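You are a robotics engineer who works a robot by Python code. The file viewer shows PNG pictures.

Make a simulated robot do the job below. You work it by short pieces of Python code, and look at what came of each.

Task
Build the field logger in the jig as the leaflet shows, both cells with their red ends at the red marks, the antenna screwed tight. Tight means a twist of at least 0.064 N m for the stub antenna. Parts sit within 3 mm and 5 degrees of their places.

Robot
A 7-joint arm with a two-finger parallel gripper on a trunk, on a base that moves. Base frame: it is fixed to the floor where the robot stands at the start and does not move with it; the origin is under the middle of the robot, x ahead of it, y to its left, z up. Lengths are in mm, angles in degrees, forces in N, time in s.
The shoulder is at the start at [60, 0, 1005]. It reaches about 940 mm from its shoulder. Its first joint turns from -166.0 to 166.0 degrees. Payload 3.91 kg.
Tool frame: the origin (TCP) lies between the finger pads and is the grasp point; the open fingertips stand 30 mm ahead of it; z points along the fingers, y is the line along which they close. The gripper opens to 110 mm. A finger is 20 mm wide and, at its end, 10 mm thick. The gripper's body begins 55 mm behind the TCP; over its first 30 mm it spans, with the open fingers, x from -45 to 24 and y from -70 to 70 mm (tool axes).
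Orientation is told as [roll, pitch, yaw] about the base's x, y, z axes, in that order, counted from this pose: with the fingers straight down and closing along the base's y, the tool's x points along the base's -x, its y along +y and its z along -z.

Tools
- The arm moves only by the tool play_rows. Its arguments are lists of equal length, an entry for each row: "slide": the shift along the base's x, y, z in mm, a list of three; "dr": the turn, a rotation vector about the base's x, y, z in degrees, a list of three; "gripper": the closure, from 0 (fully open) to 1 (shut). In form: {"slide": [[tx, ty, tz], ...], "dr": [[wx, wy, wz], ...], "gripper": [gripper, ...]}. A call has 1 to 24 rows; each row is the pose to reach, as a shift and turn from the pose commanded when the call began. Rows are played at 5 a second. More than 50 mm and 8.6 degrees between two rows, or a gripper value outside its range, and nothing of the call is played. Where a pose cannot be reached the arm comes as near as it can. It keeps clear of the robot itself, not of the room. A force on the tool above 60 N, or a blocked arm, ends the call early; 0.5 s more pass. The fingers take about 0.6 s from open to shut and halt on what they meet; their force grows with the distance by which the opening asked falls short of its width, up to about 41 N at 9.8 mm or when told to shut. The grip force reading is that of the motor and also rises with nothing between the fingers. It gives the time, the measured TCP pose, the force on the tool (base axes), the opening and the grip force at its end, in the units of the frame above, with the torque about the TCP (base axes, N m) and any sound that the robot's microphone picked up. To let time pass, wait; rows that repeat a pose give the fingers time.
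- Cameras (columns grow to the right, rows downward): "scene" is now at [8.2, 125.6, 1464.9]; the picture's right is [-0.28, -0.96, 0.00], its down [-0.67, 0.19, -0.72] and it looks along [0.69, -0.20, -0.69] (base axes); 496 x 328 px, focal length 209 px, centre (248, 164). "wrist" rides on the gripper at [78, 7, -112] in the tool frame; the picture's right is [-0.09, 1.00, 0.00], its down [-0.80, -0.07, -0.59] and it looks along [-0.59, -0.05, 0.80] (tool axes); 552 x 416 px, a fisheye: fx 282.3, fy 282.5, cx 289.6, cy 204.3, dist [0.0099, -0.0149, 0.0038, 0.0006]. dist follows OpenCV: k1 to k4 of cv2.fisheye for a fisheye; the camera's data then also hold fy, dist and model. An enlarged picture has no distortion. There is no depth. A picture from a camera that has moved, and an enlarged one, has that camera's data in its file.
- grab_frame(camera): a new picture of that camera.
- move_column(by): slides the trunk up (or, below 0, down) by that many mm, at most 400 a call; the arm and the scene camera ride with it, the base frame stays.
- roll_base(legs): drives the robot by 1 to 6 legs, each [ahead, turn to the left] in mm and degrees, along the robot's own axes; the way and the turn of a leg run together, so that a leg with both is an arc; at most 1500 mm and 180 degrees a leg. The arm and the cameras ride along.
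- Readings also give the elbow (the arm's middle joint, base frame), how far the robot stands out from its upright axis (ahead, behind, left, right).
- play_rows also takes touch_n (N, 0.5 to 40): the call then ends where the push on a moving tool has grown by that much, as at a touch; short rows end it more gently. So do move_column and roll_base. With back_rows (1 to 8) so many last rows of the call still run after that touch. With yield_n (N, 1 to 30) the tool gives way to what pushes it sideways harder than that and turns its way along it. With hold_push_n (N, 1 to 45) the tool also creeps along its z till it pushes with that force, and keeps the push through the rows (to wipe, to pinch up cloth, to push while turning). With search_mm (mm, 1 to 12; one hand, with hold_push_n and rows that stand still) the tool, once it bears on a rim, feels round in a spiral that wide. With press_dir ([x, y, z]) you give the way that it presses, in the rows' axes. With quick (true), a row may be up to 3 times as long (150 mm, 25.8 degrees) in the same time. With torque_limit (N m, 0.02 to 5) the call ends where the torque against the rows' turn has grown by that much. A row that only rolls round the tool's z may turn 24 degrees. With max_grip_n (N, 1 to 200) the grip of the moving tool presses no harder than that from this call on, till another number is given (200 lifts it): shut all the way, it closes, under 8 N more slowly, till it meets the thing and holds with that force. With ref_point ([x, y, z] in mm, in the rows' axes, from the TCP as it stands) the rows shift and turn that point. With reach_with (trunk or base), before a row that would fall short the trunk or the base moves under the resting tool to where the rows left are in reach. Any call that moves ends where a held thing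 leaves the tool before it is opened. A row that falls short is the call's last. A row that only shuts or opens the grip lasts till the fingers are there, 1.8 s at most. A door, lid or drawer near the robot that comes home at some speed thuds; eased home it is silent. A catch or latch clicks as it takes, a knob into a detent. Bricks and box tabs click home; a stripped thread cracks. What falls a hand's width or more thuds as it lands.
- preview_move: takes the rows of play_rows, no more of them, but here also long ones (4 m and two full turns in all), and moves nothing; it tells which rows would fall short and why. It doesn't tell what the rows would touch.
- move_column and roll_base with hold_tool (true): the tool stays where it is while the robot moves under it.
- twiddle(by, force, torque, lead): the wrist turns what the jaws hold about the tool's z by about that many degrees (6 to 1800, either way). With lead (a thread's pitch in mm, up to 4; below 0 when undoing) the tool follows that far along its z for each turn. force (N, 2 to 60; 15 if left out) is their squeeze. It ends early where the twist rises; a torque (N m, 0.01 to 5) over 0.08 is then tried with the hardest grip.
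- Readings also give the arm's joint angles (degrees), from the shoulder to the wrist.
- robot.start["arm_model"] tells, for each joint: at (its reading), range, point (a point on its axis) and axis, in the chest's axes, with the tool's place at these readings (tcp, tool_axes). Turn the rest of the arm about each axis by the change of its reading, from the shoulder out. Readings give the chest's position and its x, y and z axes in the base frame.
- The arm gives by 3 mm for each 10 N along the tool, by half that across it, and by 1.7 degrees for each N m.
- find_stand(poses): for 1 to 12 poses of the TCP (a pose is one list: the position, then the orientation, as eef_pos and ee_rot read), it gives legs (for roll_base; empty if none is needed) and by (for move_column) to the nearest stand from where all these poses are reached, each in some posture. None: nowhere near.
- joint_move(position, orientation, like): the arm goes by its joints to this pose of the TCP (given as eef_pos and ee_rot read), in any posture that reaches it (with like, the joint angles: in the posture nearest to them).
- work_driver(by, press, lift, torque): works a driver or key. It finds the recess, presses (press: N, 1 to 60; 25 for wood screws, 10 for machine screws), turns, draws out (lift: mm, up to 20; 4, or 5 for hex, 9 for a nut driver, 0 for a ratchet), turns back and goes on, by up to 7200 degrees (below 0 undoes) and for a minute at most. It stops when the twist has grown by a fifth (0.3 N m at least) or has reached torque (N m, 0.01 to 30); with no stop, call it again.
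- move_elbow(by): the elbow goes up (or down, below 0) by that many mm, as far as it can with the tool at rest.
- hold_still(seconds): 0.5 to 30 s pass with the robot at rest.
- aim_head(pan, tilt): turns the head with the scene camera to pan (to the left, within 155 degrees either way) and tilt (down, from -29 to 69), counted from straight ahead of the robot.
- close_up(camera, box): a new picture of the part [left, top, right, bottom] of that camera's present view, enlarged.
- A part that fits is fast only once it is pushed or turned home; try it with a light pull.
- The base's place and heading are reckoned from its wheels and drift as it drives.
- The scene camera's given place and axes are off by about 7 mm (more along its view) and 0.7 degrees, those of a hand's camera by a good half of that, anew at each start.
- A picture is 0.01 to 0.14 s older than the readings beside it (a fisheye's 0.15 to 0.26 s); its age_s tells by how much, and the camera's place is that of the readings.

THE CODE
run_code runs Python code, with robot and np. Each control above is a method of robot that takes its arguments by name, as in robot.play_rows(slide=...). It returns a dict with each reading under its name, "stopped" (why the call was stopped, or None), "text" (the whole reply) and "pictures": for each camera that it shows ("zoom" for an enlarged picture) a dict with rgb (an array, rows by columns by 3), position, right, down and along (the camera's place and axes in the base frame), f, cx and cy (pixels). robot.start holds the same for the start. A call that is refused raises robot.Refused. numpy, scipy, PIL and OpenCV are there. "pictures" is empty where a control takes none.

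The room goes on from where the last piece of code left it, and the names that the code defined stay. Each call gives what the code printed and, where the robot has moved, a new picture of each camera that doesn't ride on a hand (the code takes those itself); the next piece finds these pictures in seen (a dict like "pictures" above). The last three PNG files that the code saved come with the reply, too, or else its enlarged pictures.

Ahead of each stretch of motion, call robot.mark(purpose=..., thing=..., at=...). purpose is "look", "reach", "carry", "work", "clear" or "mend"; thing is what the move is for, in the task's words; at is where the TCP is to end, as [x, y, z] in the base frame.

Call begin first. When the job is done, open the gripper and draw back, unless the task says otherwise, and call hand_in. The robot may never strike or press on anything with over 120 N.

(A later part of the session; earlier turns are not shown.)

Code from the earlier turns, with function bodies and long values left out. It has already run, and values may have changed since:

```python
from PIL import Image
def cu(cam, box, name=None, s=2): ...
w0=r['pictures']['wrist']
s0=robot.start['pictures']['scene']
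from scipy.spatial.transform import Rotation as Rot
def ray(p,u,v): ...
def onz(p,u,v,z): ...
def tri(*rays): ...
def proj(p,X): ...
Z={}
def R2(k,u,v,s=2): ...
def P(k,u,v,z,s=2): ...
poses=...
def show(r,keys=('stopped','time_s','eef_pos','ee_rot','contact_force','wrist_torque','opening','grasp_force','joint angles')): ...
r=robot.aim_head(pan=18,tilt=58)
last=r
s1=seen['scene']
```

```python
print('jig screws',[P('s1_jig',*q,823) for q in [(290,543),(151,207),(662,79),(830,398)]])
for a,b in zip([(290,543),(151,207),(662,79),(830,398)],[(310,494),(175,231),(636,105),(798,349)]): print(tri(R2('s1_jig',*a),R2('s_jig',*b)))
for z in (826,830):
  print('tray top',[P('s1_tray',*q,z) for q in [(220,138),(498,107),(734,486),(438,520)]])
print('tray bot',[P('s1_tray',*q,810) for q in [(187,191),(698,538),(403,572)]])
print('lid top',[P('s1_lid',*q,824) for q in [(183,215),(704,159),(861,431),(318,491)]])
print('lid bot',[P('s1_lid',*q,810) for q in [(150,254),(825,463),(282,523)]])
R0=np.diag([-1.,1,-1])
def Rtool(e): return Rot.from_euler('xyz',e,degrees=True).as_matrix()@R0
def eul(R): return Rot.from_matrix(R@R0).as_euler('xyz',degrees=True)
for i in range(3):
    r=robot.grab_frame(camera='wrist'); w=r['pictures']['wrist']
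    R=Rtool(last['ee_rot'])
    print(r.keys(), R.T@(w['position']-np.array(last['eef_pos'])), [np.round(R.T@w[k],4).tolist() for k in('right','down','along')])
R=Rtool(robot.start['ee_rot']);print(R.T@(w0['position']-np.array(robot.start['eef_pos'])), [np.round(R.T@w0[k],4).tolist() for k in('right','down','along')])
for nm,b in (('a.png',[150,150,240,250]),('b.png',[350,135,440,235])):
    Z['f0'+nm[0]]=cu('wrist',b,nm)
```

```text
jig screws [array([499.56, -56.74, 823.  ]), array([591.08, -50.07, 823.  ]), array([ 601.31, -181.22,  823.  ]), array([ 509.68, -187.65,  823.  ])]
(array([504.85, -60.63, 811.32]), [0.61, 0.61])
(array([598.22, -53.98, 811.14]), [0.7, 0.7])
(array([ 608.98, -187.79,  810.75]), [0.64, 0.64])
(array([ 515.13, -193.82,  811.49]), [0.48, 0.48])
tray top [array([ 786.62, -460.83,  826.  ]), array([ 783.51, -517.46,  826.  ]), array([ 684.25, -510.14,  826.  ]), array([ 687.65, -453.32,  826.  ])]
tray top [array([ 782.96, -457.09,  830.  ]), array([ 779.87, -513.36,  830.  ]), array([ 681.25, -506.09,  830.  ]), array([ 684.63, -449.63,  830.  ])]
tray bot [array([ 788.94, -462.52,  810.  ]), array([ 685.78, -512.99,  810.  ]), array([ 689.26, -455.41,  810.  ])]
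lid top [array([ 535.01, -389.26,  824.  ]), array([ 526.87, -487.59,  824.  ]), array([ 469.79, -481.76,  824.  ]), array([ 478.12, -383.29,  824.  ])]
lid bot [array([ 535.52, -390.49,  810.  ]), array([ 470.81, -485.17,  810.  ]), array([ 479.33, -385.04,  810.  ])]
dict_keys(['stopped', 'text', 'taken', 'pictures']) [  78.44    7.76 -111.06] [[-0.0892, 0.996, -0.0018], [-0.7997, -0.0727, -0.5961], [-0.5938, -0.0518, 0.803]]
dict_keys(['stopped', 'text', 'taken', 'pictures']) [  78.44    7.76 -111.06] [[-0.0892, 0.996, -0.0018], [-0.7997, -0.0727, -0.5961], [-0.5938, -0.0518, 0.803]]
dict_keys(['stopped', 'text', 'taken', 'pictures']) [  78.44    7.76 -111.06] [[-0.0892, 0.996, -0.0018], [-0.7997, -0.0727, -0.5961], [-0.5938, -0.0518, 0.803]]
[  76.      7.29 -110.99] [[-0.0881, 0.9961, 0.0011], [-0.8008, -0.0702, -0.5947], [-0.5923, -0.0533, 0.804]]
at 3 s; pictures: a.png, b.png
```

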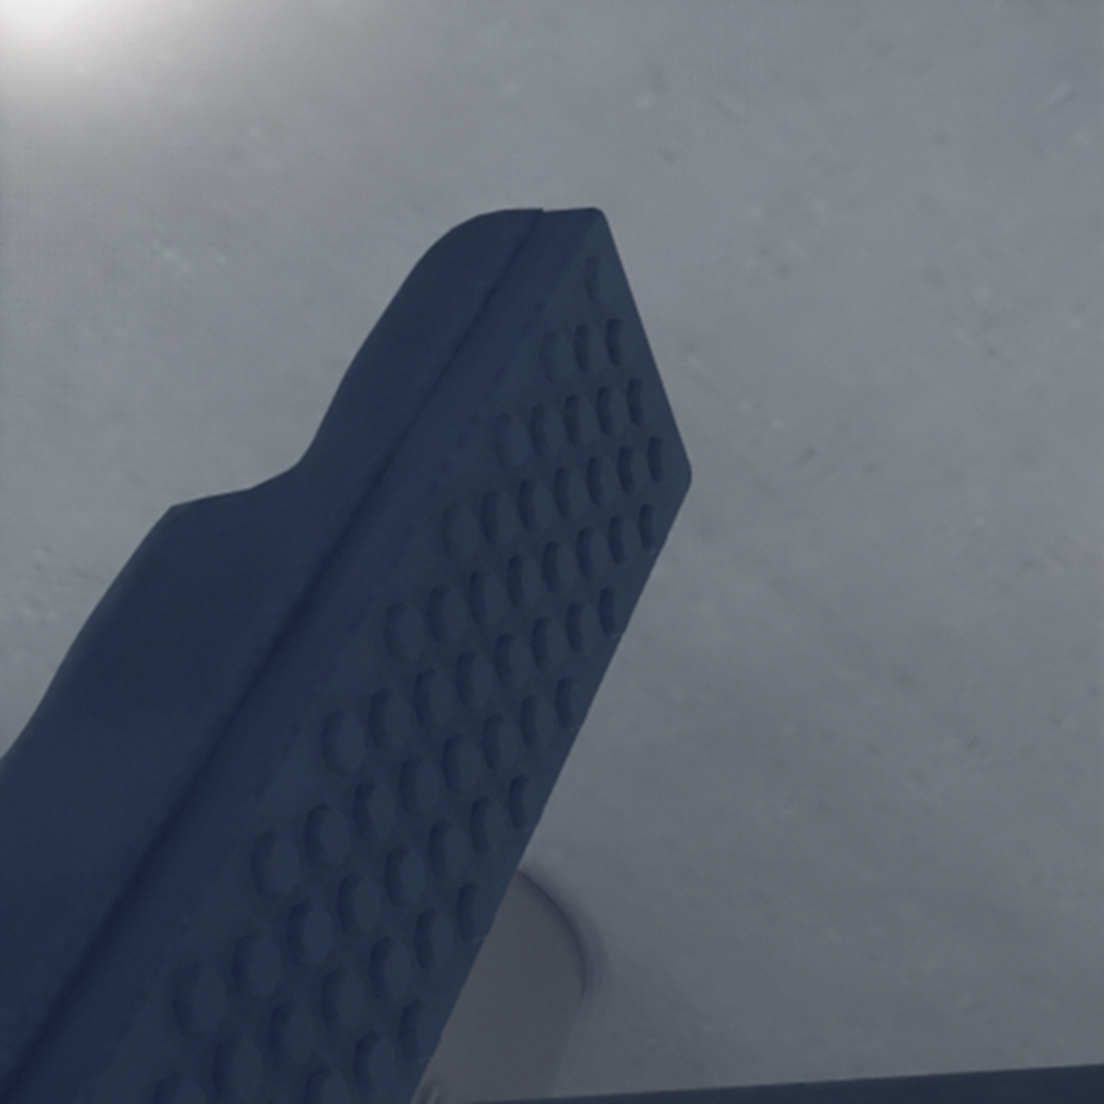

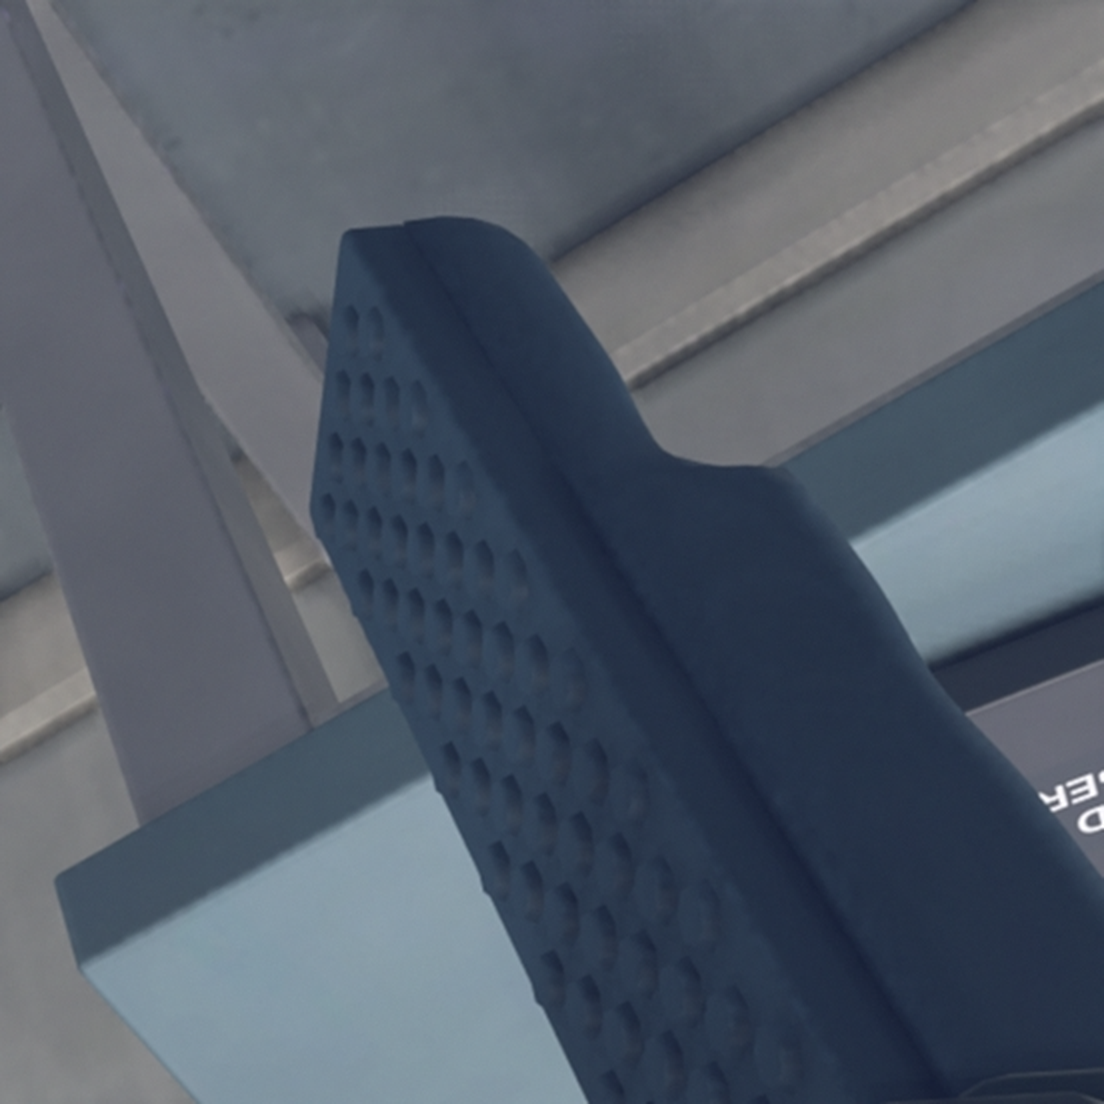

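```python
from scipy.interpolate import PchipInterpolator
CMD={'p':np.array([188.2,-521.0,1064.8]),'R':Rtool([0,0.05,-29.6]),'g':0.0}
LOG=[]
def G(op): return float(np.clip(1-op/110.,0,1))
def plan(wps,g=None,step=42.,dstep=7.5,nmin=2,gspan=(0,1),ease=True):
    """wps: list of (pos, euler or R or None). smooth rows relative to CMD"""
    Ps=[CMD['p']];Vs=[np.zeros(3)]
    for p,e in wps:
        Ps.append(np.array(p,float))
        if e is None: Vs.append(Vs[-1])
        else:
            R=np.array(e) if np.ndim(e)==2 else Rtool(e)
            Vs.append(np.degrees(Rot.from_matrix(R@CMD['R'].T).as_rotvec()))
    Ps=np.array(Ps)-CMD['p'];Vs=np.array(Vs)
    d=np.maximum(np.linalg.norm(np.diff(Ps,axis=0),axis=1)/step,np.linalg.norm(np.diff(Vs,axis=0),axis=1)/dstep)+1e-6
    s=np.r_[0,np.cumsum(d)]
    X=np.c_[Ps,Vs]
    f=PchipInterpolator(s,X) if len(s)>2 else (lambda t: X[0]+np.outer(t/s[-1],X[1]-X[0]))
    tt=np.linspace(0,s[-1],600);Y=f(tt)
    dd=np.maximum(np.linalg.norm(np.diff(Y[:,:3],axis=0),axis=1)/step,np.linalg.norm(np.diff(Y[:,3:],axis=0),axis=1)/dstep)+1e-9
    ss=np.r_[0,np.cumsum(dd)];L=ss[-1]
    n=max(nmin,int(np.ceil(L))+(2 if ease and L>1.0 else 0))
    v=np.ones(n)
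    if ease and n>=4: v[0]=.4;v[-1]=.3;v[1]=.8;v[-2]=.7
    elif ease and n==3: v=np.array([.8,1,.6])
    u=np.cumsum(v)/v.sum()
    Y=f(np.interp(u*L,ss,tt))
    g0=CMD['g'];g1=g0 if g is None else g
    gs=g0+(g1-g0)*np.clip((np.arange(1,n+1)/n-gspan[0])/(gspan[1]-gspan[0]),0,1)
    return dict(slide=Y[:,:3].round(3).tolist(),dr=Y[:,3:].round(3).tolist(),gripper=[float(x) for x in gs])
def play(rows,quiet=False,**kw):
    global last
    r=robot.play_rows(**rows,**kw); last=r
    if r['stopped'] is None and not any(k in kw for k in('hold_push_n','yield_n')):
        CMD['p']=CMD['p']+np.array(rows['slide'][-1]);CMD['R']=Rot.from_rotvec(np.radians(rows['dr'][-1])).as_matrix()@CMD['R']
    else:
        CMD['p']=np.array(r['eef_pos'],float);print('  (CMD reset to the reading)')
        if np.abs(rows['dr']).max()>0.01 or 'yield_n' in kw: CMD['R']=Rtool(r['ee_rot'])
    CMD['g']=rows['gripper'][-1]
    if not quiet: show(r); print('  cmd',CMD['p'],eul(CMD['R']))
    return r
def go(wps,g=None,kw={},**k): return play(plan(wps,g,**k),**kw)
def wpic(name,save=None,s=2):
    p=robot.grab_frame(camera='wrist')['pictures']['wrist']
    p['cmd']=(CMD['p'].copy(),CMD['R'].copy());p['eef']=(np.array(last['eef_pos']),np.array(last['ee_rot']));p['j']=last['joint angles'];p['op']=last['opening']
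    Z[name]=p;LOG.append(name)
    if save:
        im=Image.fromarray(p['rgb']); im.resize((im.width*s,im.height*s),Image.LANCZOS).save(save)
    return p
def wzoom(name,X,half,save=None,base=None,s=2):
    w=Z[base or LOG[-1]]
    c=proj(w,X) if len(X)==3 else np.array(X,float)
    box=[int(round(c[0]-half)),int(round(c[1]-half)),int(round(c[0]+half)),int(round(c[1]+half))]
    box=[max(0,box[0]),max(0,box[1]),min(552,box[2]),min(416,box[3])]
    p=cu('wrist',box,save,s)
    for k in('cmd','eef','j','op'): p[k]=w[k]
    p['base']=base or LOG[-1]
    Z[name]=p; return p
rows=plan([([450,-505,1040],[0,0,-16]),([680,-484,960],[0,0,-4.3])],g=G(84))
print(len(rows['slide']), robot.preview_move(**rows)['text'])
rows2=plan([([736,-486,835],[0,0,-4.3])]); print(robot.preview_move(**rows2)['text'])
```

```text
15 every row is in reach
every row is in reach
at 3 s; pictures: scene
```

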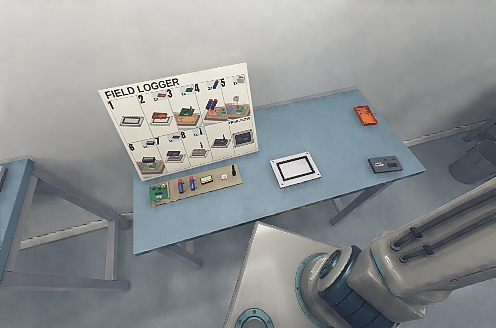

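```python
robot.mark(purpose='reach',thing='orange tray of the field logger',at=[736,-486,845])
play(rows)
wpic('A','a.png')
wzoom('A_tray',[736,-486,820],62,'b.png')
print(Z['A']['position'], CMD['R'].T@(Z['A']['position']-CMD['p']))
```

```text
{'stopped': None, 'time_s': 7.2, 'eef_pos': [680.8, -485.0, 960.2], 'ee_rot': [0.1, -0.1, -4.4], 'contact_force': [0.6, -0.2, 0.2], 'wrist_torque': [-0.01, 0.05, -0.01], 'opening': 83.8, 'grasp_force': 0.0, 'joint angles': [-0.6, 47.4, -22.8, 63.2, 17.6, 72.5, -46.0]}
  > joints allow a turn about the tool's z of: [240.0, -140.0]
  cmd [ 680. -484.  960.] [-0.   0.  -4.3]
[ 603.8 -470.5 1070.2] [  77.      7.75 -110.2 ]
at 7 s; pictures: scene, a.png, b.png
```

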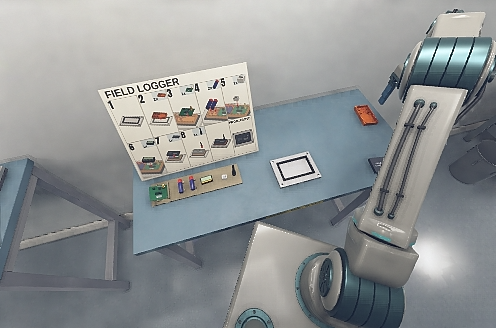

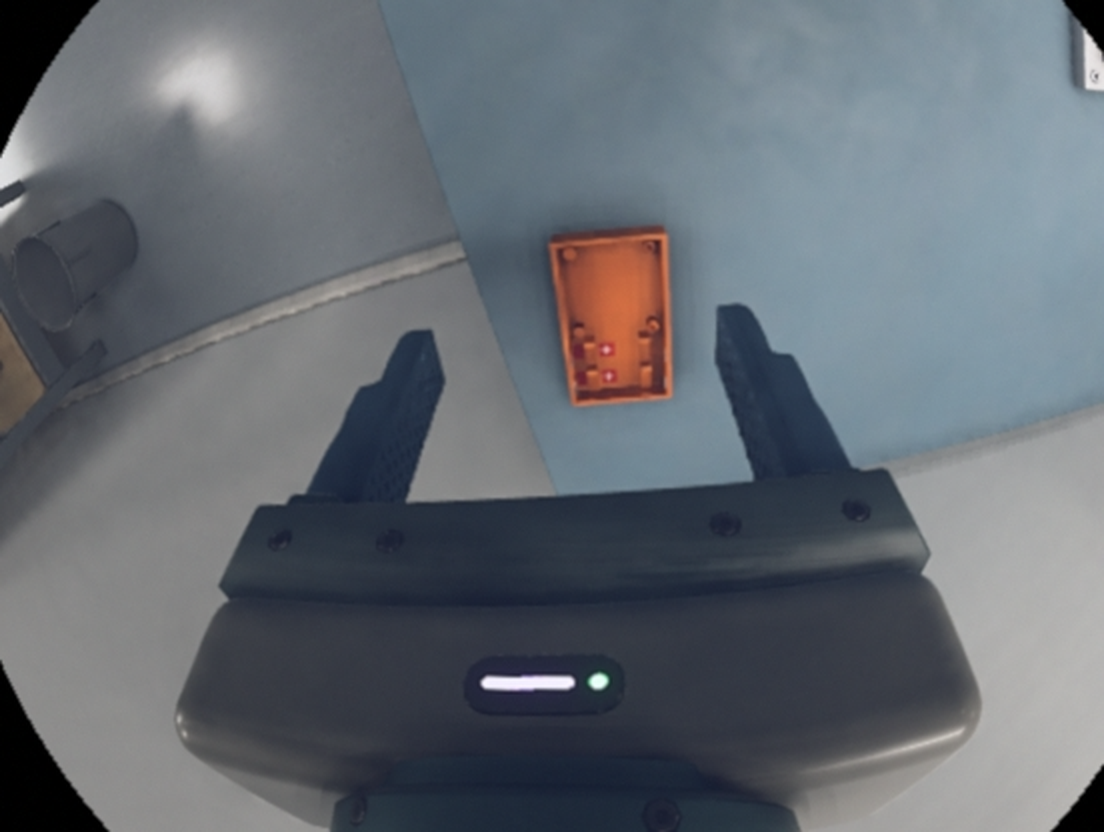

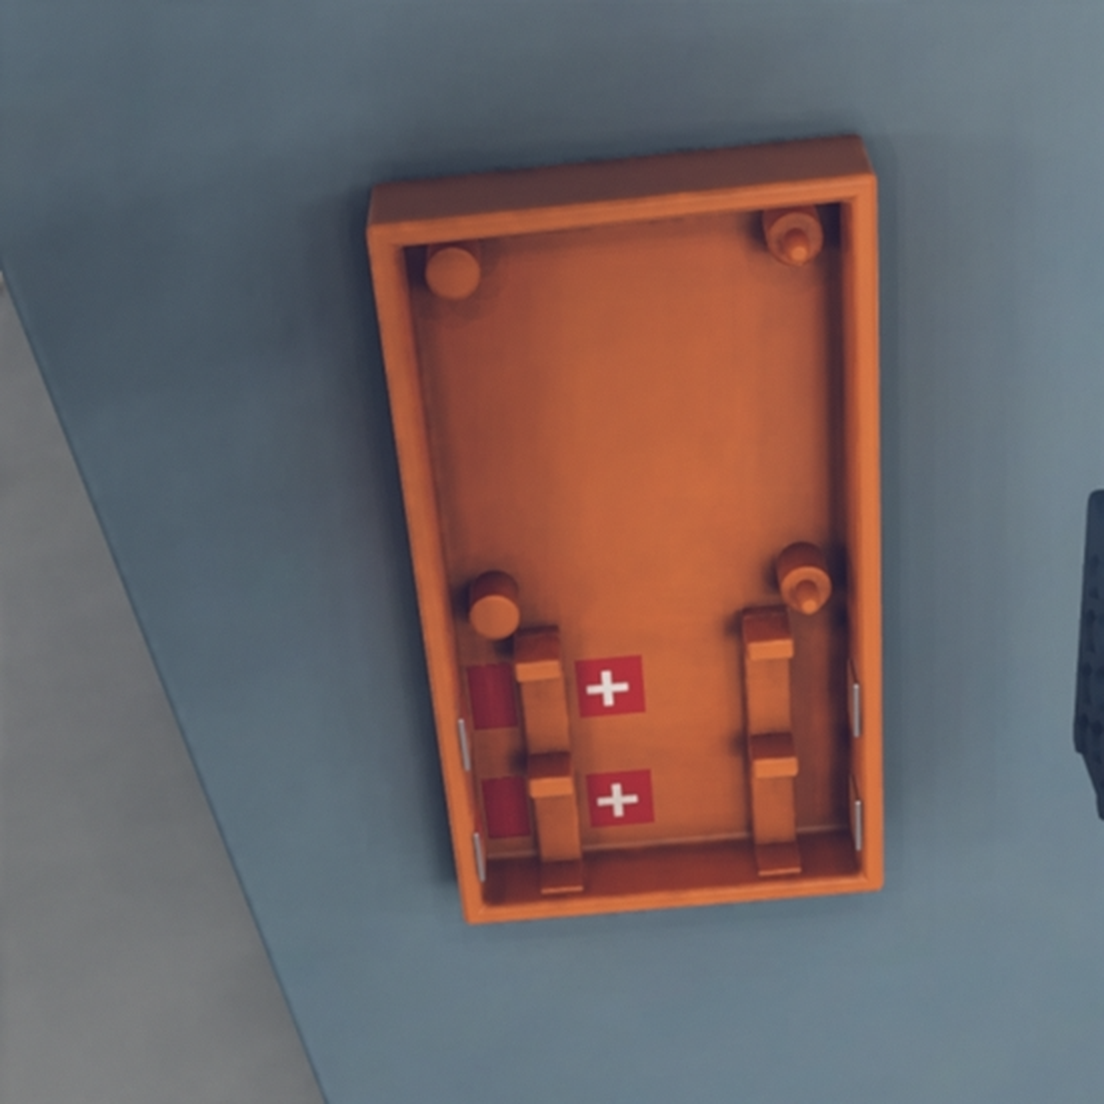

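```python
A_c=[(465,924),(367,227),(877,174),(883,887)]  # far-right(-y), near-right, near-left, far-left
S_c=[(498,107),(734,486),(438,520),(220,138)]
for a,b in zip(A_c,S_c): print(tri(R2('A_tray',*a),R2('s1_tray',*b)))
for z in (815,820,826): 
    Q=np.array([P('A_tray',*a,z) for a in A_c]);print(z,Q.mean(0),[np.linalg.norm(Q[i]-Q[i-1]).round(2) for i in range(4)], np.degrees(np.arctan2(*(Q[0]+Q[3]-Q[1]-Q[2])[1::-1])))
```

```text
(array([ 768.68, -500.9 ,  842.11]), [0.14, 0.14])
(array([ 680.4 , -497.96,  837.48]), [4.4, 4.4])
(array([ 685.79, -446.31,  833.57]), [3.38, 3.38])
(array([ 776.01, -450.55,  836.76]), [0.58, 0.58])
815 [ 741.94 -473.81  815.  ] [np.float64(55.81), np.float64(95.77), np.float64(55.91), np.float64(95.57)] -3.424723266140463
820 [ 739.23 -473.75  820.  ] [np.float64(54.72), np.float64(93.89), np.float64(54.82), np.float64(93.7)] -3.4247232661404947
826 [ 735.98 -473.67  826.  ] [np.float64(53.41), np.float64(91.64), np.float64(53.5), np.float64(91.45)] -3.424723266140478
at 7 s; pictures: none, as the robot has not moved
```

```python
go([([738,-474,888],[0,0,-3.5])])
wpic('B','a.png')
wzoom('B_tray',[738,-474,820],90,'b.png')
print(Z['B']['position'], CMD['R'].T@(Z['B']['position']-CMD['p']))
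```

```text
{'stopped': None, 'time_s': 8.7, 'eef_pos': [738.6, -473.7, 887.6], 'ee_rot': [0.1, 0.0, -3.9], 'contact_force': [0.9, -0.3, -0.4], 'wrist_torque': [-0.01, -0.03, -0.03], 'opening': 83.8, 'grasp_force': 0.0, 'joint angles': [-2.5, 58.8, -22.6, 53.4, 20.4, 71.2, -42.4]}
  > joints allow a turn about the tool's z of: [230.0, -150.0]
  cmd [ 738. -474.  888.] [-0.   0.  -3.5]
[ 661.9 -460.8  998.2] [  76.76    8.53 -110.2 ]
at 9 s; pictures: scene, a.png, b.png
```

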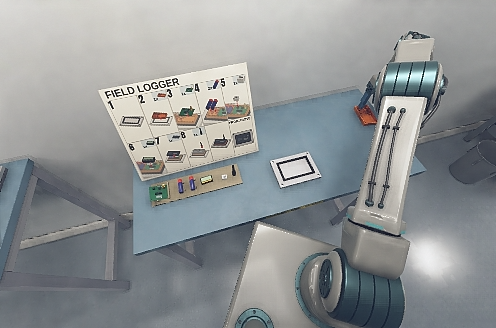

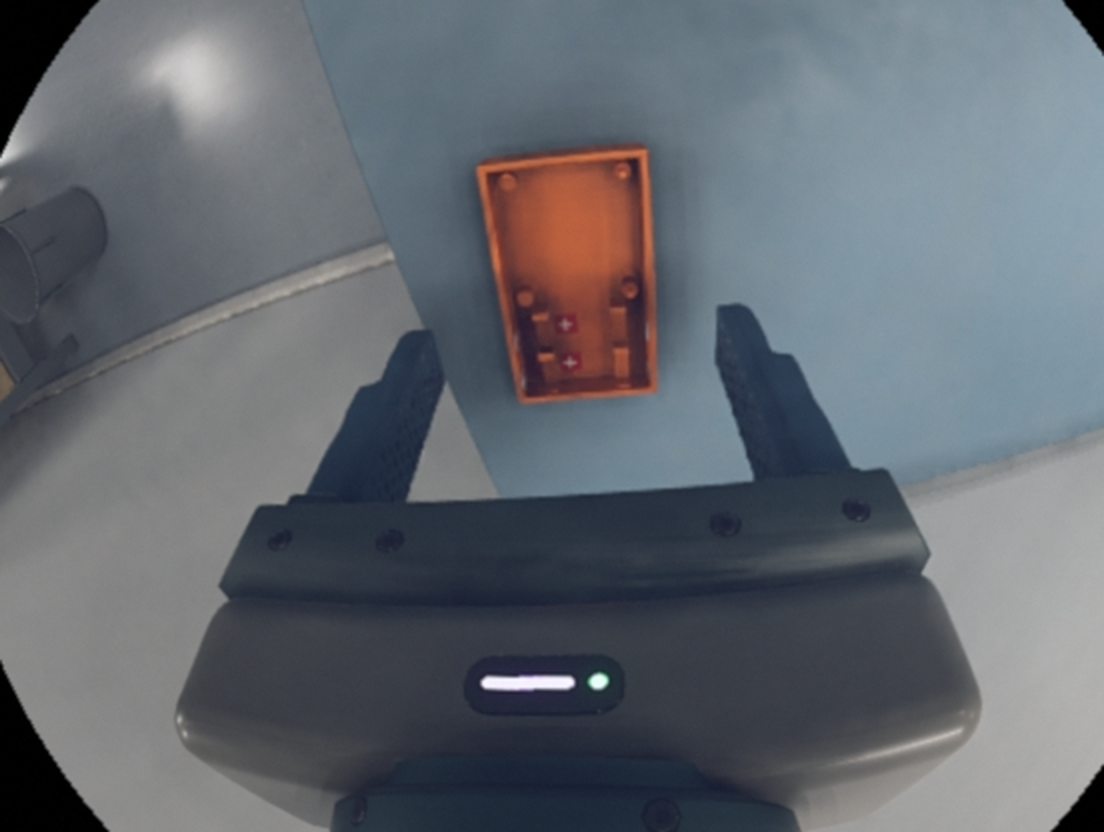

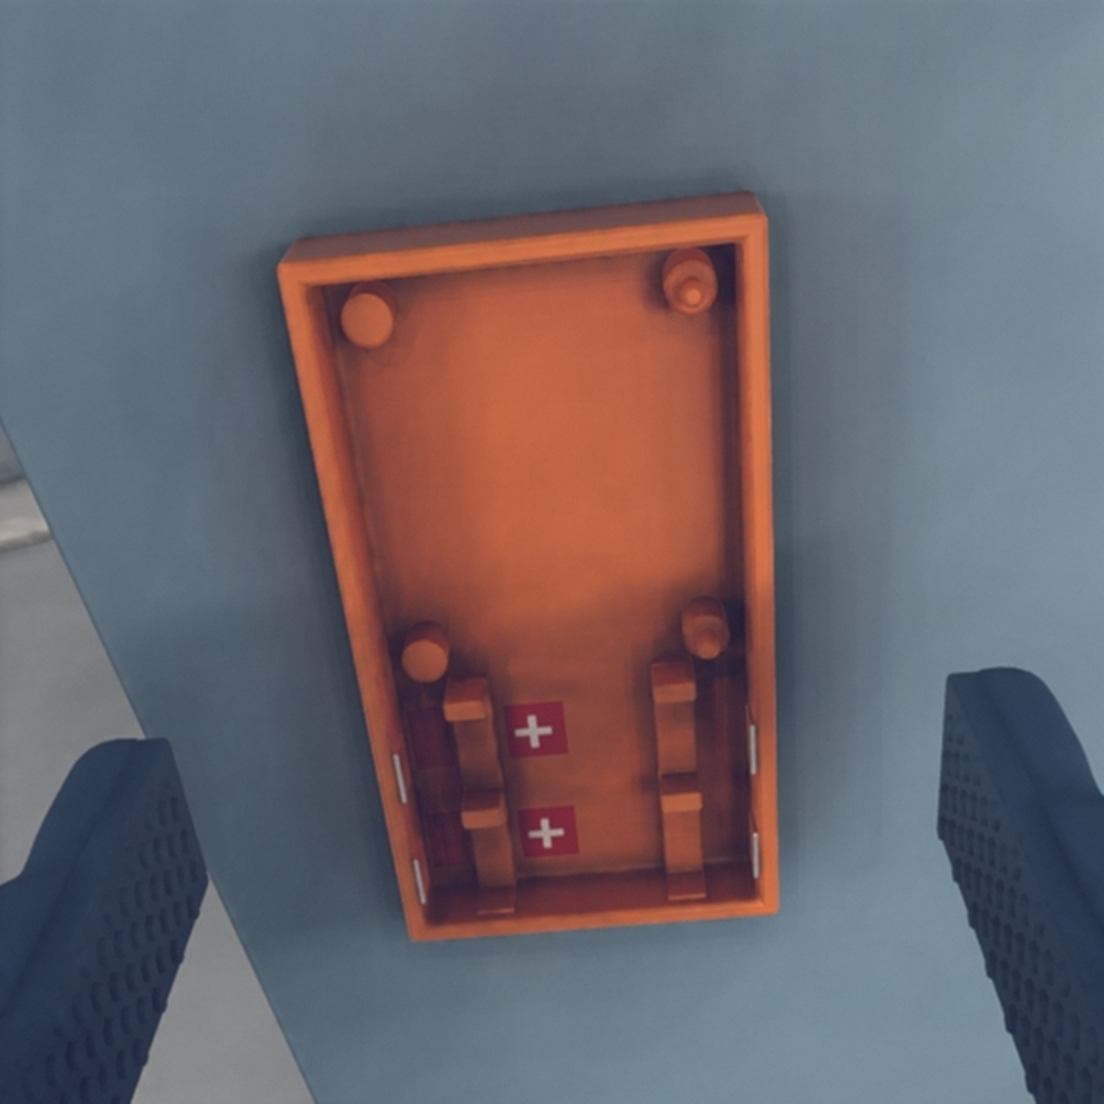

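```python
B_c=[(410,941),(277,265),(768,214),(778,912)]
for a,b in zip(A_c,B_c): print(tri(R2('A_tray',*a),R2('B_tray',*b)))
for z in (810,815,820,826): 
  for k,c in (('A_tray',A_c),('B_tray',B_c)):
    Q=np.array([P(k,*a,z) for a in c]);print(z,k,Q.mean(0),[float(np.linalg.norm(Q[i]-Q[i-1]).round(2)) for i in range(4)], np.degrees(np.arctan2(*(Q[0]+Q[3]-Q[1]-Q[2])[1::-1])).round(2))
for nm,a,b in [('plus1',(607,688),(533,731)),('plus2',(617,800),(546,832)),('post1',(452,273),(367,320)),('post2',(494,617),(425,660)),('pin1',(798,252),(693,295)),('pin2',(808,604),(709,648)),('bot nr',(373,185),(296,239)),('bot nl',(860,135),(751,191))]:
    print(nm,tri(R2('A_tray',*a),R2('B_tray',*b)))
# fingertip corners in tool frame using given mount
def to_tool(k):
    p=dict(Z[k]); R=Rtool(p['eef'][1]); 
    return p
Rc=np.array([Z['B'][k] for k in('right','down','along')]).T
Mn=np.array([[-0.0887,0.996,-0.0003],[-0.8002,-0.0714,-0.5954],[-0.593,-0.0526,0.8035]]).T
def tray_tool(k,u,v,s=2):
    p=Z[k]; o,d=ray(p,u/s,v/s); Rc=np.array([p[q] for q in('right','down','along')]).T
    return Mn@(Rc.T@d)
c0=np.array([77,7.8,-110.5])
for nm,k,u,v,y in [('L near','B_tray',167,738,-41.9),('L far','B_tray',208,878,-41.9),('R near','B_tray',947,674,41.9),('R far','B_tray',938,832,41.9)]:
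    d=tray_tool(k,u,v); print(nm, c0+d*(30-c0[2])/d[2])
for nm,k,u,v in [('L near','f0a',602,207),('L far','f0a',693,475),('R near','f0b',343,230),('R far','f0b',309,518)]:
    d=tray_tool(k,u,v); print(nm, c0+d*(30-c0[2])/d[2])
```

```text
(array([ 789.74, -504.86,  813.5 ]), [0.47, 0.47])
(array([ 695.3 , -500.09,  807.73]), [0.49, 0.49])
(array([ 699.67, -442.25,  804.56]), [0.32, 0.32])
(array([ 797.58, -448.5 ,  807.22]), [0.6, 0.6])
810 A_tray [ 744.64 -473.88  810.  ] [56.91, 97.64, 57.01, 97.44] -3.42
810 B_tray [ 745.67 -474.51  810.  ] [56.93, 97.75, 57.08, 97.73] -3.44
815 A_tray [ 741.94 -473.81  815.  ] [55.81, 95.77, 55.91, 95.57] -3.42
815 B_tray [ 743.45 -474.14  815.  ] [55.42, 95.16, 55.57, 95.13] -3.44
820 A_tray [ 739.23 -473.75  820.  ] [54.72, 93.89, 54.82, 93.7] -3.42
820 B_tray [ 741.22 -473.78  820.  ] [53.91, 92.56, 54.05, 92.54] -3.44
826 A_tray [ 735.98 -473.67  826.  ] [53.41, 91.64, 53.5, 91.45] -3.42
826 B_tray [ 738.55 -473.34  826.  ] [52.09, 89.44, 52.23, 89.42] -3.44
plus1 (array([ 766.01, -481.84,  797.14]), [0.51, 0.51])
plus2 (array([ 782.47, -482.69,  799.42]), [0.44, 0.44])
post1 (array([ 704.11, -491.92,  802.46]), [0.45, 0.45])
post2 (array([ 749.26, -494.35,  803.7 ]), [0.43, 0.43])
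pin1 (array([ 707.  , -451.94,  805.24]), [0.35, 0.35])
pin2 (array([ 754.31, -454.57,  802.82]), [0.35, 0.35])
bot nr (array([ 695.25, -499.9 ,  793.79]), [0.42, 0.42])
bot nl (array([ 699.02, -442.83,  792.78]), [0.52, 0.52])
L near [  5.41 -41.1   30.  ]
L far [-12.39 -40.89  30.  ]
R near [ 5.54 40.43 30.  ]
R far [-13.57  40.6   30.  ]
L near [  5.45 -53.26  30.  ]
L far [-12.72 -53.13  30.  ]
R near [ 5.59 52.85 30.  ]
R far [-12.99  52.89  30.  ]
at 9 s; pictures: none, as the robot has not moved
```

```python
wzoom('B_fL',[205,185],46,'a.png')
wzoom('B_fR',[372,172],46,'b.png')
print(Z['B_fL']['f'],Z['f0a']['f'])
```

```text
1491.1 1415.1
at 9 s; pictures: a.png, b.png
```

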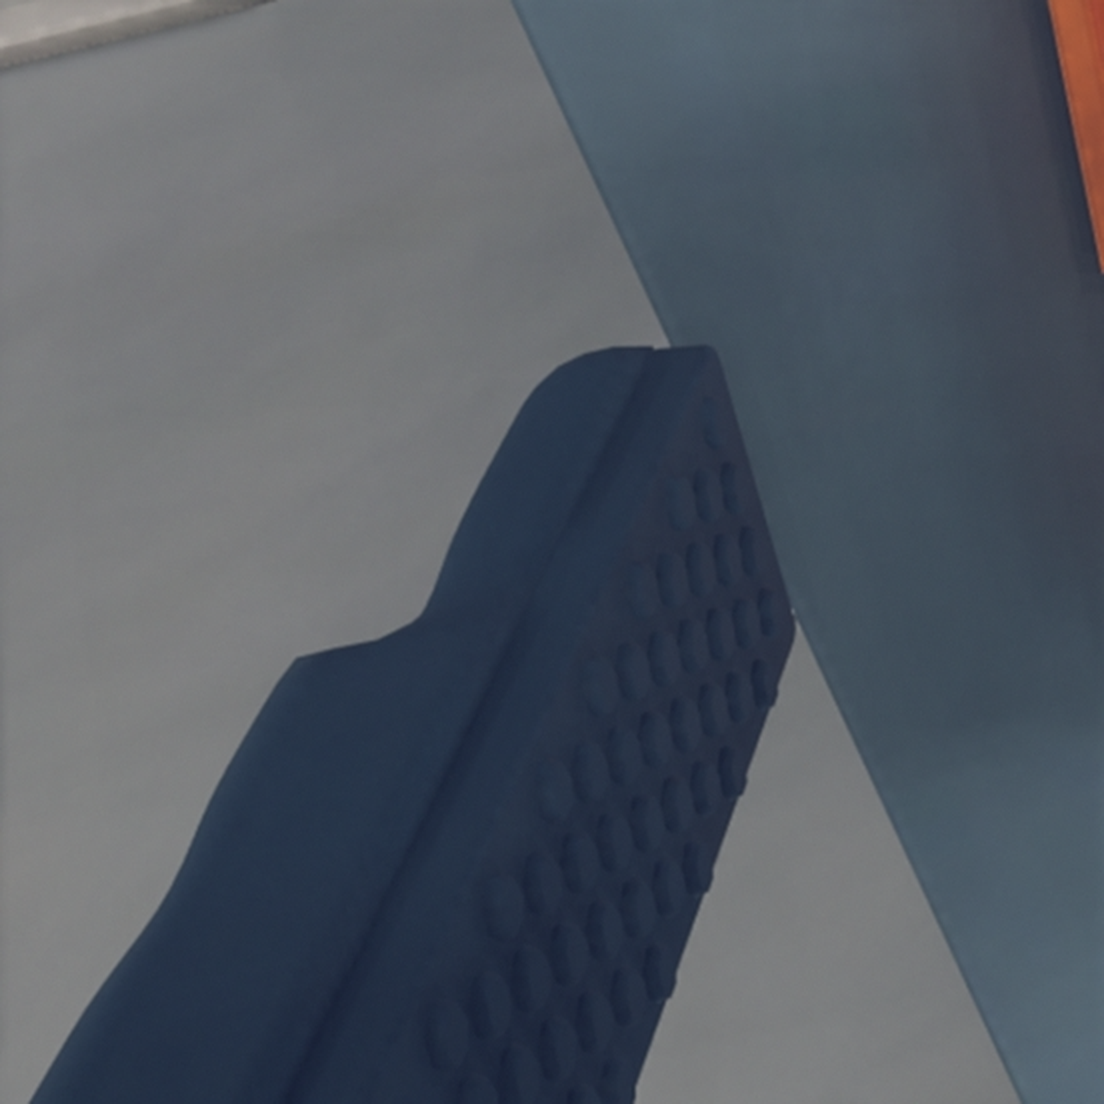

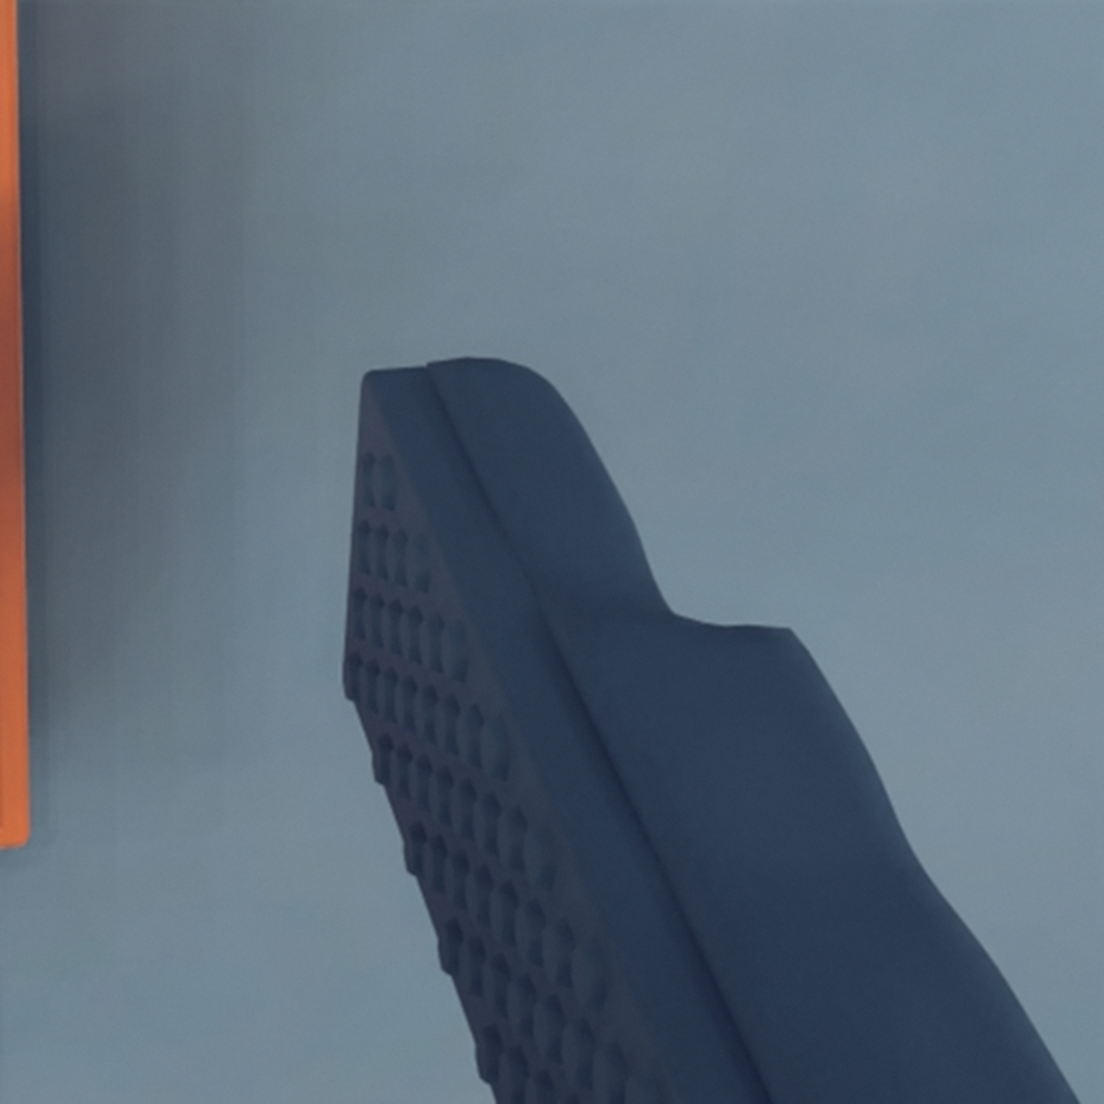

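```python
def fing(uL0,uR0,uL1,uR1,dop=26.2):
    L0=tray_tool('f0a',*uL0);Rr0=tray_tool('f0b',*uR0);L1=tray_tool('B_fL',*uL1);R1=tray_tool('B_fR',*uR1)
    L0,Rr0,L1,R1=[d/d[2] for d in (L0,Rr0,L1,R1)]
    h=dop/((Rr0[1]-L0[1])-(R1[1]-L1[1]))
    return h,[d*h for d in (L0,Rr0,L1,R1)]
print('notch',fing((543,209),(405,222),(653,347),(428,363)))
print('near',fing((602,207),(343,230),(714,345),(364,371)))
print('far',fing((693,475),(309,518),(797,630),(343,685)))
print('inner step',fing((299,465),(664,452),(424,614),(671,611)))
print('step',fing((171,507),(785,468),(297,658),(791,629)))
print(Z['B_fL']['right'],Z['B']['right'],Z['B_fL']['cx'])
```

```text
notch (np.float64(148.64892859309157), [array([-75.52, -68.12, 148.65]), array([-75.36,  51.2 , 148.65]), array([-75.5 , -55.13, 148.65]), array([-75.37,  38.  , 148.65])])
near (np.float64(149.59939803919795), [array([-76.18, -65.01, 149.6 ]), array([-76.03,  47.97, 149.6 ]), array([-76.17, -52.03, 149.6 ]), array([-76.03,  34.76, 149.6 ])])
far (np.float64(149.07096042649727), [array([-95.19, -64.65, 149.07]), array([-95.48,  47.84, 149.07]), array([-95.21, -51.64, 149.07]), array([-96.09,  34.64, 149.07])])
inner step (np.float64(123.84338435808343), [array([-76.62, -74.17, 123.84]), array([-76.94,  57.45, 123.84]), array([-76.51, -61.13, 123.84]), array([-77.01,  44.29, 123.84])])
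step (np.float64(119.13801702251226), [array([-75.64, -78.79, 119.14]), array([-75.48,  61.39, 119.14]), array([-75.54, -65.69, 119.14]), array([-75.56,  48.29, 119.14])])
[0.15 0.99 0.  ] [0.15 0.99 0.  ] 757.1
at 9 s; pictures: none, as the robot has not moved
```

```python
for k in 'AB':
    Rc=np.array([Z[k][q] for q in('right','down','along')]).T
    print(k,eul(Rc@Mn.T),eul(Z[k]['cmd'][1]),Z[k]['eef'][1])
U,_,Vt=np.linalg.svd(Mn);Mn=U@Vt
CG=np.array([76.9,7.9,-110.2])
CAL={'c':np.array([85.5,8.5,-119.0]),'dR':np.zeros(3)}
def toolpose(p):
    Rc=np.array([p[q] for q in('right','down','along')]).T
    U,_,Vt=np.linalg.svd(Rc@Mn.T);R=U@Vt
    return np.array(p['position'])-R@CG,R
def cam(k,cal=None):
    cal=cal or CAL
    p=dict(Z[k])
    if 'cmd' not in p: return p
    t,R=toolpose(p)
    Rc=R@Rot.from_rotvec(np.radians(cal['dR'])).as_matrix()@Mn
    p['position']=t+R@cal['c'];p['right'],p['down'],p['along']=Rc.T
    return p
def R2(k,u,v,s=2): return ray(cam(k),u/s,v/s)
def P(k,u,v,z,s=2): return onz(cam(k),u/s,v/s,z)
def wzoom(name,X,half,save=None,base=None,s=2):
    base=base or LOG[-1]; w=Z[base]
    c=proj(cam(base),X) if len(X)==3 else np.array(X,float)
    box=[int(round(c[0]-half)),int(round(c[1]-half)),int(round(c[0]+half)),int(round(c[1]+half))]
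    box=[max(0,box[0]),max(0,box[1]),min(552,box[2]),min(416,box[3])]
    p=cu('wrist',box,save,s)
    for k in('cmd','eef','j','op'): p[k]=w[k]
    p['base']=base
    Z[name]=p; return p
Q=np.array([P('B_tray',*a,819) for a in B_c]);print(Q.mean(0),toolpose(Z['B'])[0])
go([([737.2,-473.4,842.5],[0,0,-3.3])],g=G(72),step=30)
wpic('C')
wzoom('C_tray',[737,-474,815],115,'b.png')
print(toolpose(Z['C'])[0],eul(toolpose(Z['C'])[1]))
```

```text
A [ 0.09  0.02 -4.37] [-0.   0.  -4.3] [ 0.1 -0.1 -4.4]
B [ 0.11  0.1  -3.81] [-0.   0.  -3.5] [ 0.1  0.  -3.9]
[ 737.07 -473.34  819.  ] [ 737.92 -473.58  887.85]
{'stopped': None, 'time_s': 9.9, 'eef_pos': [737.1, -474.5, 842.4], 'ee_rot': [0.1, 0.2, -3.6], 'contact_force': [0.5, 0.4, 0.4], 'wrist_torque': [-0.03, -0.01, 0.02], 'opening': 71.9, 'grasp_force': 0.1, 'joint angles': [-2.2, 61.4, -21.5, 55.4, 20.7, 66.5, -43.1]}
  > joints allow a turn about the tool's z of: [230.0, -150.0]
  cmd [ 737.2 -473.4  842.5] [-0.   0.  -3.3]
[ 735.74 -473.48  842.19] [ 0.1   0.08 -3.5 ]
at 10 s; pictures: scene, b.png
```

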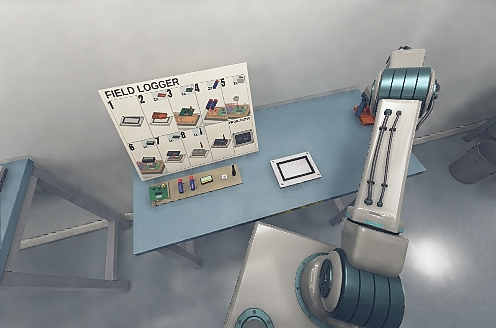

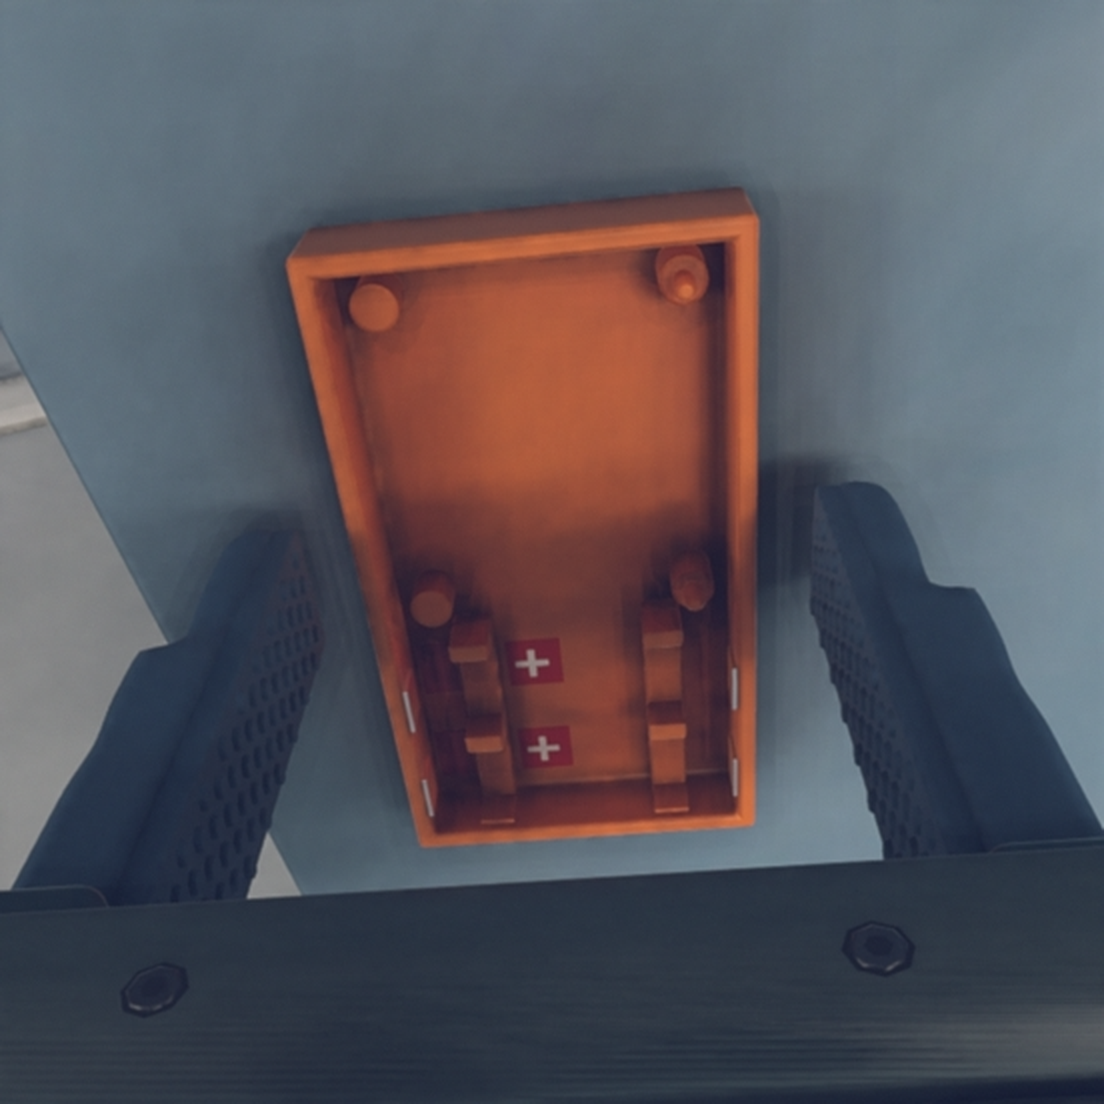

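```python
from scipy.optimize import least_squares
C_c=[(420,848),(286,262),(759,216),(754,825)]
obs={'c0':[A_c[0],B_c[0],C_c[0]],'c1':[A_c[1],B_c[1],C_c[1]],'c2':[A_c[2],B_c[2],C_c[2]],'c3':[A_c[3],B_c[3],C_c[3]],
'plus1':[(607,688),(533,731),(532,663)],'plus2':[(617,800),(546,832),(543,748)],'post1':[(452,273),(367,320),(374,308)],'post2':[(494,617),(425,660),(431,607)],
'pin1':[(798,252),(693,295),(686,291)],'pin2':[(808,604),(709,648),(696,602)],'b1':[(373,185),(296,239),(308,229)],'b2':[(860,135),(751,191),(742,187)]}
for n,o in obs.items(): print(n,tri(*[R2(k,*q) for k,q in zip(('A_tray','B_tray','C_tray'),o)]))
for z in (817,819,821): 
  for k,c in (('A_tray',A_c),('B_tray',B_c),('C_tray',C_c)):
    Q=np.array([P(k,*a,z) for a in c]);print(z,k,Q.mean(0),[float(np.linalg.norm(Q[i]-Q[i-1]).round(2)) for i in range(4)], np.degrees(np.arctan2(*(Q[0]+Q[3]-Q[1]-Q[2])[1::-1])).round(2))
for k in 'ABC': print(toolpose(Z[k])[0],Z[k]['cmd'][0],Z[k]['eef'][0])
```

```text
c0 (array([ 785.84, -505.12,  815.33]), [0.7, 0.73, 0.63])
c1 (array([ 686.28, -498.76,  817.99]), [0.56, 0.57, 0.29])
c2 (array([ 691.16, -441.28,  812.52]), [0.71, 0.17, 0.73])
c3 (array([ 792.98, -447.19,  810.59]), [0.88, 0.48, 0.57])
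plus1 (array([ 759.29, -481.17,  802.23]), [0.77, 0.57, 0.68])
plus2 (array([ 777.66, -482.26,  801.96]), [0.76, 0.51, 0.7])
post1 (array([ 694.86, -490.65,  813.01]), [0.52, 0.61, 0.48])
post2 (array([ 741.35, -493.61,  810.52]), [0.65, 0.61, 0.79])
pin1 (array([ 698.37, -451.01,  813.79]), [0.68, 0.25, 0.66])
pin2 (array([ 747.49, -453.45,  808.13]), [0.66, 0.21, 0.49])
b1 (array([ 686.19, -498.55,  804.07]), [0.45, 0.56, 0.36])
b2 (array([ 690.31, -441.92,  801.34]), [0.89, 0.37, 0.76])
817 A_tray [ 737.08 -472.66  817.  ] [57.3, 98.32, 57.4, 98.11] -3.42
817 B_tray [ 737.96 -473.49  817.  ] [57.48, 98.7, 57.63, 98.68] -3.45
817 C_tray [ 736.59 -473.7   817.  ] [56.67, 97.48, 56.85, 97.52] -3.38
819 A_tray [ 736.   -472.63  819.  ] [56.86, 97.57, 56.96, 97.37] -3.42
819 B_tray [ 737.07 -473.34  819.  ] [56.88, 97.66, 57.02, 97.64] -3.45
819 C_tray [ 735.41 -473.51  819.  ] [55.89, 96.13, 56.06, 96.17] -3.38
821 A_tray [ 734.92 -472.61  821.  ] [56.42, 96.82, 56.53, 96.62] -3.42
821 B_tray [ 736.18 -473.2   821.  ] [56.27, 96.62, 56.42, 96.6] -3.45
821 C_tray [ 734.22 -473.32  821.  ] [55.1, 94.78, 55.27, 94.82] -3.38
[ 679.85 -484.07  959.97] [ 680. -484.  960.] [ 680.8 -485.   960.2]
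[ 737.92 -473.58  887.85] [ 738. -474.  888.] [ 738.6 -473.7  887.6]
[ 735.74 -473.48  842.19] [ 737.2 -473.4  842.5] [ 737.1 -474.5  842.4]
at 10 s; pictures: none, as the robot has not moved
```

```python
Z['sC']=cu('scene',[350,100,386,126],'a.png')
```

```text
at 10 s; pictures: a.png
```

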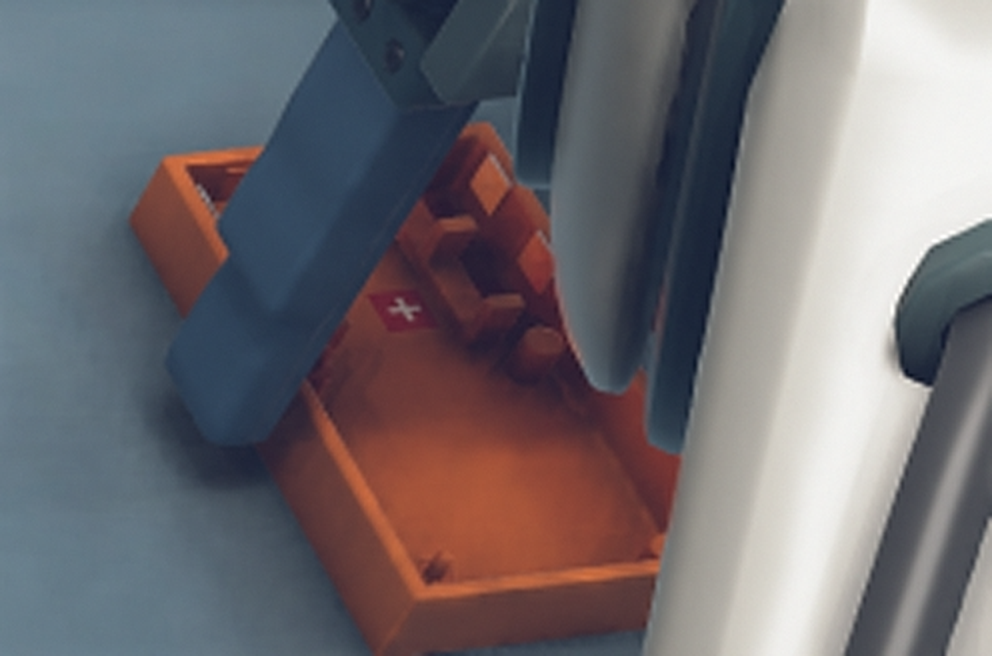

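```python
t,R=toolpose(Z['C'])
tip=t+R@np.array([9.4,35.95+1.3,30])
print(tip, proj(cam('C_tray'),tip)*2)
for z in (813,815,817,819,821):
    Q=[P('C_tray',*a,z) for a in C_c]
    off=np.mean([np.array(q)-2*proj(Z['sC'],X) for q,X in (((416,597),Q[2]),((165,158),Q[3]))],axis=0)
    print(z,2*proj(Z['sC'],tip)+off, 2*(proj(Z['sC'],Q[2])-proj(Z['sC'],Q[3])))
```

```text
[ 728.6  -435.67  812.26] [817.09 488.49]
813 [266.73 435.5 ] [253.08 441.7 ]
815 [256.87 439.37] [250.92 436.68]
817 [246.96 443.25] [248.74 431.63]
819 [236.99 447.15] [246.53 426.56]
821 [226.97 451.08] [244.3  421.47]
at 10 s; pictures: none, as the robot has not moved
```

```python
print('plate top',np.mean([P('s1_jig',*q,810) for q in [(107,193),(678,51),(878,426),(267,592)]],axis=0))
print('screws',np.mean([P('s1_jig',*q,811.5) for q in [(290,543),(151,207),(662,79),(830,398)]],axis=0))
for z in (814,816,818):
    Q=np.array([P('s1_jig',*q,z) for q in [(201,223),(651,109),(783,362),(308,487)]]);print(z,Q.mean(0),[float(np.linalg.norm(Q[i]-Q[i-1]).round(2)) for i in range(4)])
print(P('s1_jig',244,251,810),P('s1_jig',632,153,810))
Z['s1_jigc']=cu('scene',[274,168,300,190],'a.png')
```

```text
plate top [ 555.65 -123.1   810.  ]
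screws [ 556.5  -123.27  811.5 ]
814 [ 557.49 -123.76  814.  ] [73.41, 117.15, 73.98, 117.97]
816 [ 556.42 -123.    816.  ] [73.17, 116.78, 73.74, 117.6]
818 [ 555.35 -122.23  818.  ] [72.94, 116.41, 73.51, 117.22]
[582.21 -72.01 810.  ] [ 589.93 -172.57  810.  ]
at 10 s; pictures: a.png
```

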